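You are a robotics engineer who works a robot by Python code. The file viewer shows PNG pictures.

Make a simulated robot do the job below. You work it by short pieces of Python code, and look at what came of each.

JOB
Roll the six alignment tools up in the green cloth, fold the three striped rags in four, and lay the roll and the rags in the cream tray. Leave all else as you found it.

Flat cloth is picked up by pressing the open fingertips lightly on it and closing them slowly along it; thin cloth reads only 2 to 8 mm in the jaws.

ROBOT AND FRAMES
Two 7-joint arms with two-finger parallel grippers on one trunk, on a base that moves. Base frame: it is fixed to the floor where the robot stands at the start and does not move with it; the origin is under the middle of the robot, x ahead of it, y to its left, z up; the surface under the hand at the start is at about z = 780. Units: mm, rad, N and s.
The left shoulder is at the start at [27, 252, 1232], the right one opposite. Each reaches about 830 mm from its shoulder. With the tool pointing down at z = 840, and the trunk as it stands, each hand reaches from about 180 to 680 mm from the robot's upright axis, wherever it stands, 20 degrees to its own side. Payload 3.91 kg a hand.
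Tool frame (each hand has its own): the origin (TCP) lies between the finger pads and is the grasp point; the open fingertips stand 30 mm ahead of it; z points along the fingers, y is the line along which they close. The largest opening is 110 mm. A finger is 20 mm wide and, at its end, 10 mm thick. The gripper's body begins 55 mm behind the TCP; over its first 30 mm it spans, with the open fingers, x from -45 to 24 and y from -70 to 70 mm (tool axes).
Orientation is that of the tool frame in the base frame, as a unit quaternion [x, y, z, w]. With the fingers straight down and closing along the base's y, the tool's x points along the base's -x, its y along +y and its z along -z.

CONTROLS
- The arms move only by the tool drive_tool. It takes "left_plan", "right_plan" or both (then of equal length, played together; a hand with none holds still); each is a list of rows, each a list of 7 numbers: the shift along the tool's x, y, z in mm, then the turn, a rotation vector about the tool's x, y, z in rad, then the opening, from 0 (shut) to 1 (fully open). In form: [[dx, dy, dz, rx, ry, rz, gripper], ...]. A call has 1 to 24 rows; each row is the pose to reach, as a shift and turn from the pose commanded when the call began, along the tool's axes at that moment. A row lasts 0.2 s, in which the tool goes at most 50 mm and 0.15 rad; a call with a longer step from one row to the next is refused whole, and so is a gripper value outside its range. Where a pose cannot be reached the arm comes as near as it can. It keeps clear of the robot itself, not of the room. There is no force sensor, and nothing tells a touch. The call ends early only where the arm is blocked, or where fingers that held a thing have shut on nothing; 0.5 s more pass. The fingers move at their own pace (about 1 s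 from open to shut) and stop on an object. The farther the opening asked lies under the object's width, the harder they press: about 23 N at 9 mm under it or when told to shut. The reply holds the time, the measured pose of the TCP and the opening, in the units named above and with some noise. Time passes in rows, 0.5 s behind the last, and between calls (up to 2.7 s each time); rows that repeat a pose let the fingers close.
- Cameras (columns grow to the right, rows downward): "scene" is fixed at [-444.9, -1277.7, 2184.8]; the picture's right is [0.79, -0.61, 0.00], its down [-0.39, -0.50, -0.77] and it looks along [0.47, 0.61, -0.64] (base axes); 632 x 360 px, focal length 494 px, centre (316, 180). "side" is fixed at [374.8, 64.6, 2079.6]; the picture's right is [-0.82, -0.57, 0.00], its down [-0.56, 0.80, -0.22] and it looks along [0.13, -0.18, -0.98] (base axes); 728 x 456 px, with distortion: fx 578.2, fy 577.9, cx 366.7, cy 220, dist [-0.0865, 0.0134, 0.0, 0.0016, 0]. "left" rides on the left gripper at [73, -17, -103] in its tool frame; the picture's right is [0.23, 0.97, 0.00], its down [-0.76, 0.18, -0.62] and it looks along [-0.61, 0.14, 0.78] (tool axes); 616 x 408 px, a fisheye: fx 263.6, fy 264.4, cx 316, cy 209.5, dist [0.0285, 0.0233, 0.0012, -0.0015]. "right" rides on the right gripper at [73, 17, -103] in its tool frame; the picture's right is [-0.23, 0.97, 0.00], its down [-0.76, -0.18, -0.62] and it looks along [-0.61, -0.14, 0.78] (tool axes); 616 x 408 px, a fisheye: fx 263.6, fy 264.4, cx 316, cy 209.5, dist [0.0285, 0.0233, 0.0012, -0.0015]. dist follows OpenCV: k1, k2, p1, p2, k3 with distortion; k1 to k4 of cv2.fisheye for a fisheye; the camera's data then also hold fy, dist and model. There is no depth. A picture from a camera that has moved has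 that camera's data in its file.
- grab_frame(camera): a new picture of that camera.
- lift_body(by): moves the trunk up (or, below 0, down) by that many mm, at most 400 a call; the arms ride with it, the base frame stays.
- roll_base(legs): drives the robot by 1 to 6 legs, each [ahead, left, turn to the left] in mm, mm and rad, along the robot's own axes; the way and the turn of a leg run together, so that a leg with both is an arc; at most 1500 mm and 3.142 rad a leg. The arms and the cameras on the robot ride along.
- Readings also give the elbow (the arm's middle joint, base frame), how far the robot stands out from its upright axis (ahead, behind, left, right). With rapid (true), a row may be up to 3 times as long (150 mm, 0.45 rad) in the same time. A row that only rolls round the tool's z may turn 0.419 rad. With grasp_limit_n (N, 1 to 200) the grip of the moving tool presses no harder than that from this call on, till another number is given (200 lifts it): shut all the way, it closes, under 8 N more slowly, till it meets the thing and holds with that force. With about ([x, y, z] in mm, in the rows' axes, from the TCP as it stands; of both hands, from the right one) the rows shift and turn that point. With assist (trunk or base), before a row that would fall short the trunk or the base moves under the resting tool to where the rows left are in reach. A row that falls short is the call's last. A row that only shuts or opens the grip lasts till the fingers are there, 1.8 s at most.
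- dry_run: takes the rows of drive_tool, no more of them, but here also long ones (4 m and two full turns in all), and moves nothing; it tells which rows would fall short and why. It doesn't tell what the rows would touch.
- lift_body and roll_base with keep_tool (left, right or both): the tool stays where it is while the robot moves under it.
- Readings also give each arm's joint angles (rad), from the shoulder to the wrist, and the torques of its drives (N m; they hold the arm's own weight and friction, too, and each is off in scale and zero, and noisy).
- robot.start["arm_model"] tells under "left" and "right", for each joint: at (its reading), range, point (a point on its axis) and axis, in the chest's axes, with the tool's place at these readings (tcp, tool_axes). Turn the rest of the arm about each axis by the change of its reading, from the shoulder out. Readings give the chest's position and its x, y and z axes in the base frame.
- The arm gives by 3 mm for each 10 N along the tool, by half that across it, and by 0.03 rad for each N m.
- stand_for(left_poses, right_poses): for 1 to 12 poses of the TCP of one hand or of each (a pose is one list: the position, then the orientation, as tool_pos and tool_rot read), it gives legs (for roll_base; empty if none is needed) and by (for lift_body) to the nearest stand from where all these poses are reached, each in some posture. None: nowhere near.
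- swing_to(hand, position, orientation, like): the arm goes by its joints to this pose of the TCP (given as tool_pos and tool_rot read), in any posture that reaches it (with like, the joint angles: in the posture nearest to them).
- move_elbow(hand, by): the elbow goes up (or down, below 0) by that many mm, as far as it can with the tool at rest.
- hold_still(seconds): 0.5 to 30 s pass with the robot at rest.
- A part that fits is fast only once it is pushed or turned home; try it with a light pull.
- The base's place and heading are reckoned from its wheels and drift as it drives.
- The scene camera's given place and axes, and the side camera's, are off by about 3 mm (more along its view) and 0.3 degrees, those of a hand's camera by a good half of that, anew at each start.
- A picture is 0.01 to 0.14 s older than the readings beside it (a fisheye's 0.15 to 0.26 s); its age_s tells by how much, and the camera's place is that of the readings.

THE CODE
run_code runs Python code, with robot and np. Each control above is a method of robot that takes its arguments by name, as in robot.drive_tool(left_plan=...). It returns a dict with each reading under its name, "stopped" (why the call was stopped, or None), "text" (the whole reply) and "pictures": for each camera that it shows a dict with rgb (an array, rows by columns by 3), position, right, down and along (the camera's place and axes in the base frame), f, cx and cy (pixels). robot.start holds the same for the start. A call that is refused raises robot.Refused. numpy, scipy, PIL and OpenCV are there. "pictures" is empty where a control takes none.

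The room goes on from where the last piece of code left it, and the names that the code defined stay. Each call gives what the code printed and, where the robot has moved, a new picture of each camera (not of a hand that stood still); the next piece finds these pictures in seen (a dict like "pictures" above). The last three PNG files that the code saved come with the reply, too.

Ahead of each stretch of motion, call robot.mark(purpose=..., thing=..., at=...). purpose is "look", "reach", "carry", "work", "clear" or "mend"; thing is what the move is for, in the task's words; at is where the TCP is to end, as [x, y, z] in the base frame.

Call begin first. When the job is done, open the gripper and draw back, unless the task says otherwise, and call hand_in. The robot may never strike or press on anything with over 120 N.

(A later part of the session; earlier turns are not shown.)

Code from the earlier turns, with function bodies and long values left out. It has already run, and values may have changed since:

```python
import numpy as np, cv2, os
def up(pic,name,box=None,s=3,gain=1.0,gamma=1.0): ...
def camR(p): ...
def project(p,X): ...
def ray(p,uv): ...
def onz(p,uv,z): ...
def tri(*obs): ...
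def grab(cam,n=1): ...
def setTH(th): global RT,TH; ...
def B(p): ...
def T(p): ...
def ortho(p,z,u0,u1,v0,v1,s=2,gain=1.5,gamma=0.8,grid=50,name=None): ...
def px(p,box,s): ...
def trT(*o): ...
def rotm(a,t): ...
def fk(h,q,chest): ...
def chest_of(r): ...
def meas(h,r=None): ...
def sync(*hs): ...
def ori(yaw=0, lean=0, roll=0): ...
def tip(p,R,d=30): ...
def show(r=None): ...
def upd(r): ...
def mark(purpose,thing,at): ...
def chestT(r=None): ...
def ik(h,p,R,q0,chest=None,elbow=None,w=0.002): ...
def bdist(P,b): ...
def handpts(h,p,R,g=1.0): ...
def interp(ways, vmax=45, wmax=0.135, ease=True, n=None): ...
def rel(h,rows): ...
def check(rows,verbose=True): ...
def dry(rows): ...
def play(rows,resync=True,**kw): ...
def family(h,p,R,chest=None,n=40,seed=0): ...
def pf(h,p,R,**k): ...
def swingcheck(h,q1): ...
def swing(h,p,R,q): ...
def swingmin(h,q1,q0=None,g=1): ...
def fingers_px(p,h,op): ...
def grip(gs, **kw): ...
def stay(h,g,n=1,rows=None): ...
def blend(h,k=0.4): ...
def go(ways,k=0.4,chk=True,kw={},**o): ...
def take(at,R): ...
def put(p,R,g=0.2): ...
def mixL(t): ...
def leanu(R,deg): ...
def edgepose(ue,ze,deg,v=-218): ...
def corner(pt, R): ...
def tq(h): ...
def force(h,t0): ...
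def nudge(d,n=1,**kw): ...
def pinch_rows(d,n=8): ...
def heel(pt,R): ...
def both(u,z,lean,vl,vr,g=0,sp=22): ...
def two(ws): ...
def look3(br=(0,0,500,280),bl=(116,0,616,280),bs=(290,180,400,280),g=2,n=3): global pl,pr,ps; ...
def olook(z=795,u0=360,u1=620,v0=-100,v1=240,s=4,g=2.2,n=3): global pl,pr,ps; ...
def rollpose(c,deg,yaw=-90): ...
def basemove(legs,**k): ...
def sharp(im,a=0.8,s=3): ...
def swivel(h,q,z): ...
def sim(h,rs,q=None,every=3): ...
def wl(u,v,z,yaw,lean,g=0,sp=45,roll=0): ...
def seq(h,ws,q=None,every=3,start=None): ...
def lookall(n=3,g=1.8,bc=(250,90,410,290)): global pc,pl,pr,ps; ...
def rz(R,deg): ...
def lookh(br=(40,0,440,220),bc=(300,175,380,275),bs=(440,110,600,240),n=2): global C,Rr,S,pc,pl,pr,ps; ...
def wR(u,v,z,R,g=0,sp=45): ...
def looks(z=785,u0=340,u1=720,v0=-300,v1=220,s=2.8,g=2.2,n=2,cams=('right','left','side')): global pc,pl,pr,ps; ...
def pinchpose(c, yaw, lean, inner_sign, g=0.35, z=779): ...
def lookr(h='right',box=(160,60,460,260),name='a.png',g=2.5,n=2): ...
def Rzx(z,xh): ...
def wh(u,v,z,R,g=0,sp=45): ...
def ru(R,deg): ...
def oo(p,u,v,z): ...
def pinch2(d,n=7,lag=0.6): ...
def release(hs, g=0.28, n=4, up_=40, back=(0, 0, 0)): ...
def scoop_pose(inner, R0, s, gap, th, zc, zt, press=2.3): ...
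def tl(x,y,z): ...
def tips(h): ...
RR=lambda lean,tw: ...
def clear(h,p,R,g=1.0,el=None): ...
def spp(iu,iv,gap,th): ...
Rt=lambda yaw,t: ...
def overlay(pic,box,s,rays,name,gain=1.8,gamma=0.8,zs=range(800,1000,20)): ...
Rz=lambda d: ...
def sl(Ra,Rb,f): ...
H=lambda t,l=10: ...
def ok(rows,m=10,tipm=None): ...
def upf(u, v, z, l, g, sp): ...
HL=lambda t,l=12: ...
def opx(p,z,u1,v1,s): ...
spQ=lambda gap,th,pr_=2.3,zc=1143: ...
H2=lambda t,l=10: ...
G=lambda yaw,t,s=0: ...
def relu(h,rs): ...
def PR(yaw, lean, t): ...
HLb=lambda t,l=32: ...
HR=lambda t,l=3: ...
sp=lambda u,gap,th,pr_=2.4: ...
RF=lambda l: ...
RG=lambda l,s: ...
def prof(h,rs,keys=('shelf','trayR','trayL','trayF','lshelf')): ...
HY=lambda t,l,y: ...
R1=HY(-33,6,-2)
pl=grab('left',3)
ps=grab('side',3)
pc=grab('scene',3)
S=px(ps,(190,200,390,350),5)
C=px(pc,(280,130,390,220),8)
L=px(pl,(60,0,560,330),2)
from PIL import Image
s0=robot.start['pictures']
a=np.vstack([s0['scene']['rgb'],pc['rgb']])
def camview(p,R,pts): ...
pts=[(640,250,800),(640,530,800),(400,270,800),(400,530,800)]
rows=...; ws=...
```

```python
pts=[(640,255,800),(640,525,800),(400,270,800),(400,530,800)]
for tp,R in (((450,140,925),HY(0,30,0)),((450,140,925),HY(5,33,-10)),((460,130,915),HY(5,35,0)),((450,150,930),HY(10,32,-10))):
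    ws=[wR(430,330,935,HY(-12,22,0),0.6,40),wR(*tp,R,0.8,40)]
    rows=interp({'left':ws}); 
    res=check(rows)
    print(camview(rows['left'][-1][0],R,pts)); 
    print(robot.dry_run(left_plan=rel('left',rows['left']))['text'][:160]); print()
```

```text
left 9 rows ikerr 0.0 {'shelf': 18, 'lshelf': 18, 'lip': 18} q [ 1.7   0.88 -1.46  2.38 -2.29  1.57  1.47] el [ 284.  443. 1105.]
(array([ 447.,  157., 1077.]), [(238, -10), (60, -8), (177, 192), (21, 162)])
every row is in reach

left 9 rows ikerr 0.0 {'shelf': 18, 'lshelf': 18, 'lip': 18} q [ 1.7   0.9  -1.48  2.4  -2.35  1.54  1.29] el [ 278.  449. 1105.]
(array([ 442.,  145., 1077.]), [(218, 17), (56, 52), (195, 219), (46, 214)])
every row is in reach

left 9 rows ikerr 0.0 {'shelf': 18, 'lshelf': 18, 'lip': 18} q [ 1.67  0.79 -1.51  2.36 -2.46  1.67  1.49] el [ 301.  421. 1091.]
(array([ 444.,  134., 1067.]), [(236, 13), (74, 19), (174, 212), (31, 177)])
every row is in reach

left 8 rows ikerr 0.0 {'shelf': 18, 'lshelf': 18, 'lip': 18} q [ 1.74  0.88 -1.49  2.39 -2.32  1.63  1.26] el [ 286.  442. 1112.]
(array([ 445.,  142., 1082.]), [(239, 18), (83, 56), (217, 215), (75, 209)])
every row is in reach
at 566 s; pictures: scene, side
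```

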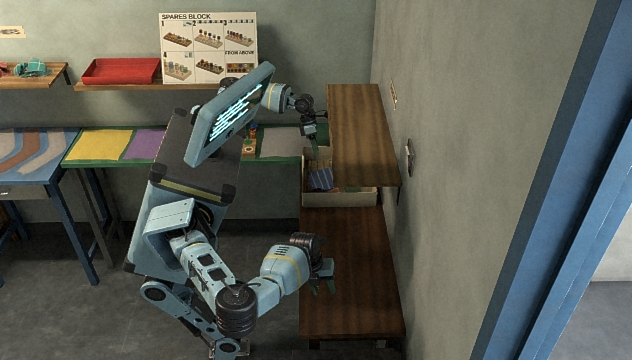

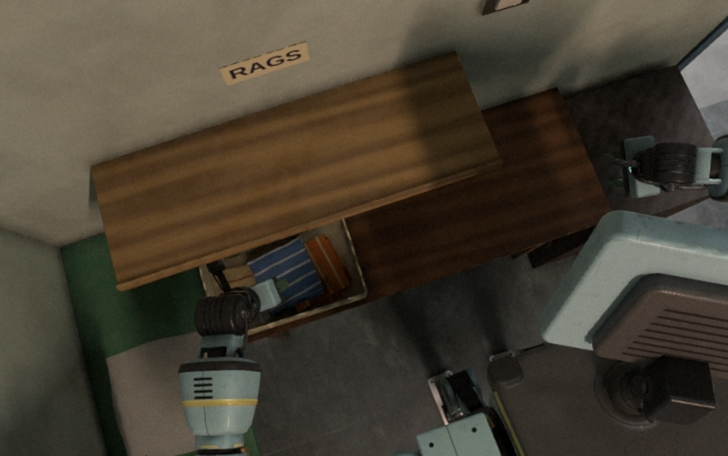

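```python
R=HY(10,35,-8)
ws=[wR(422,330,932,HY(-12,23,0),0.65,40),wR(448,130,922,R,0.9,40)]
rows=interp({'left':ws}); prof('left',rows['left'],keys=('shelf','trayF','trayR','lshelf','green'))
print(camview(rows['left'][-1][0],R,pts))
ok(rows,m=15)
mark('clear','cream tray with the roll and the rags',rows['left'][-1][0])
r=play(rows)
pl=grab('left',4); up(pl,'a.png',(20,0,320,260),3.4,2.4,1.0)
ortho(pl,805,350,720,210,590,s=2.4,gain=2.4,name='b.png')
ps=grab('side',3); up(ps,'c.png',(190,200,390,350),5,2.0,1.0)
```

```text
0 [431. 398. 929.] [  78.  540. 1167.] {'shelf': 20, 'lshelf': 18}
1 [424. 363. 931.] [  71.  540. 1169.] {'shelf': 25, 'trayF': 69, 'lshelf': 18}
2 [422. 328. 932.] [  81.  540. 1165.] {'shelf': 31, 'trayF': 70, 'lshelf': 18}
3 [424. 292. 932.] [ 106.  536. 1157.] {'shelf': 35, 'lshelf': 22}
4 [426. 256. 931.] [ 143.  528. 1144.] {'shelf': 39, 'lshelf': 30}
5 [429. 220. 930.] [ 188.  511. 1128.] {'shelf': 41, 'lshelf': 47}
6 [435. 184. 927.] [ 236.  483. 1113.] {'shelf': 41, 'trayR': 67}
7 [443. 148. 924.] [ 281.  445. 1102.] {'shelf': 38}
8 [448. 130. 922.] [ 300.  424. 1098.] {'shelf': 36}
(array([ 434.,  123., 1074.]), [(227, 22), (77, 55), (196, 217), (59, 206)])
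left 9 rows ikerr 0.0 {'shelf': 20, 'lshelf': 18, 'lip': 20} q [ 1.7   0.8  -1.52  2.4  -2.42  1.68  1.35] el [ 300.  424. 1098.]
left at [429.5 127.8 948.2] err [-1.5 -0.3  1.6] ang 0.004 open 98.0 el [ 302.  425. 1105.]
at 568 s; pictures: scene, left, side, a.png, b.png, c.png
```

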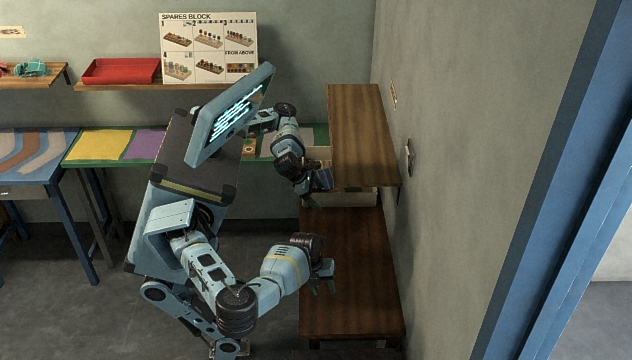

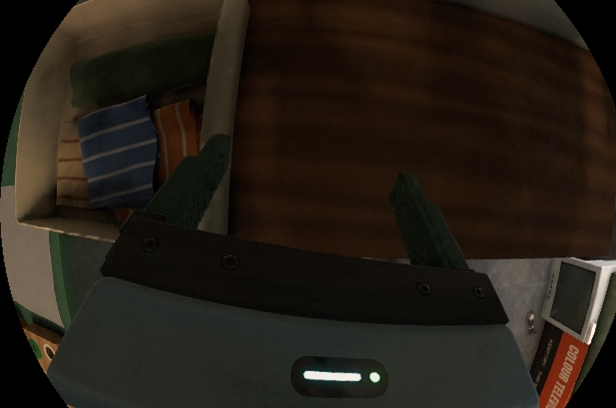

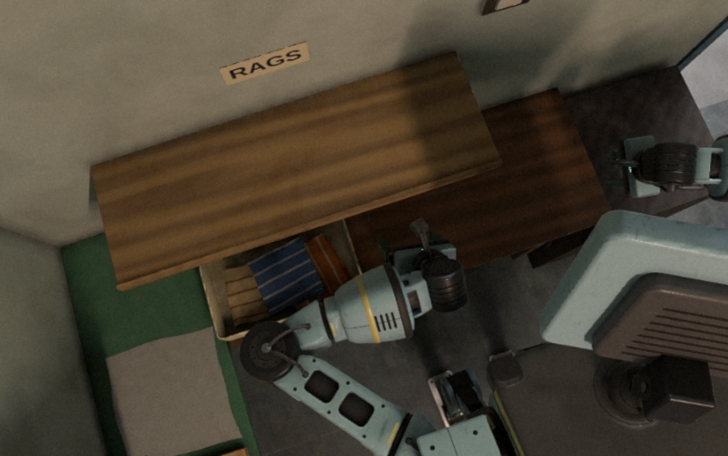

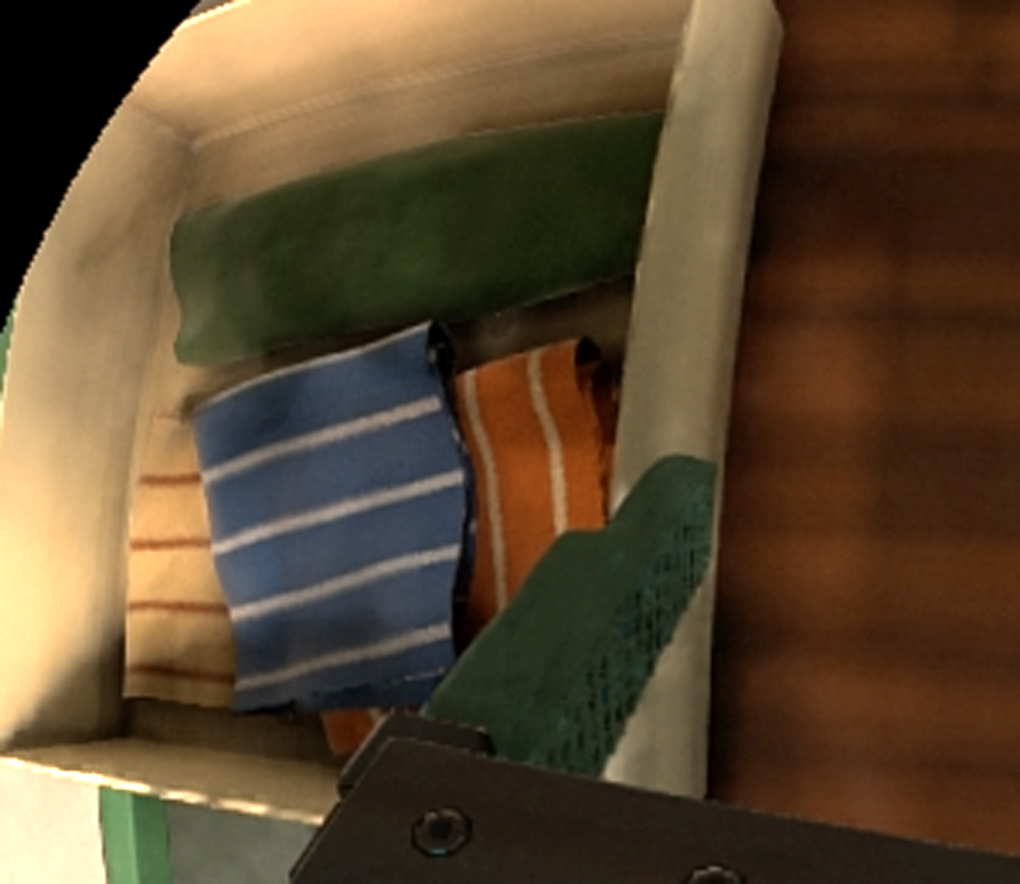

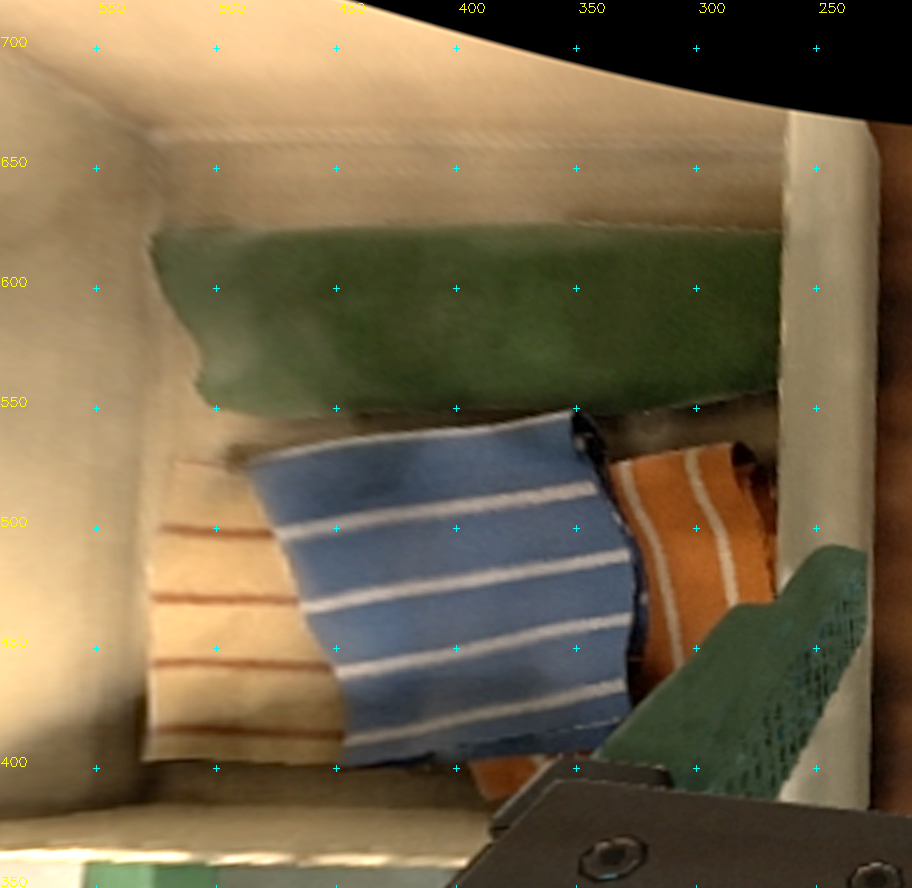

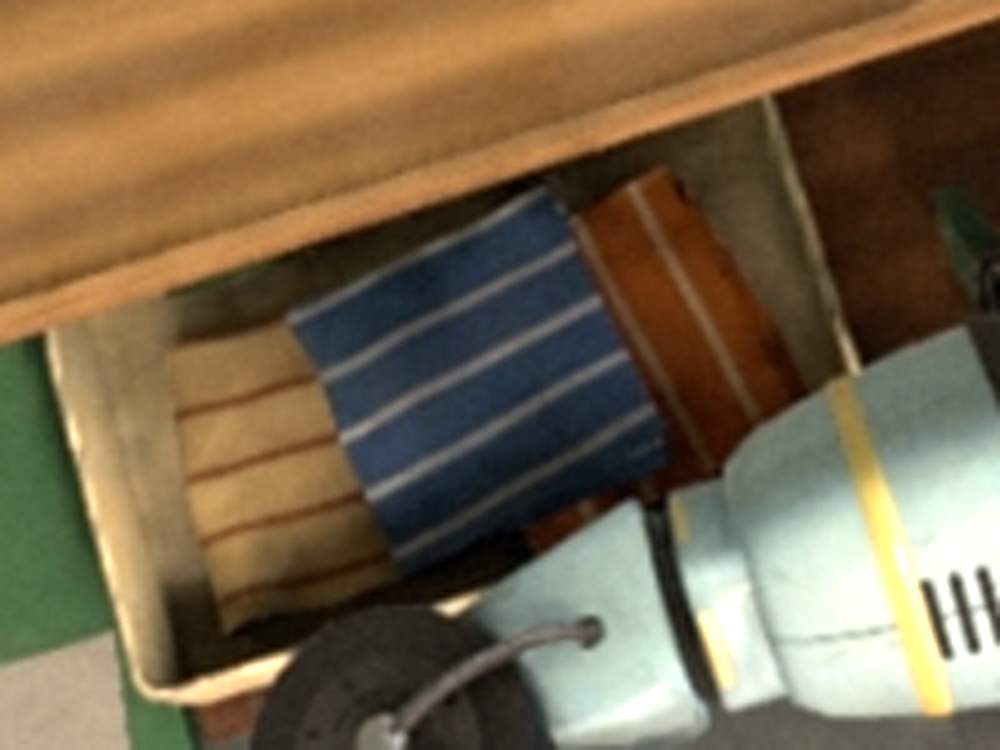

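Request:
hand_in()

```text
Handed in.
```

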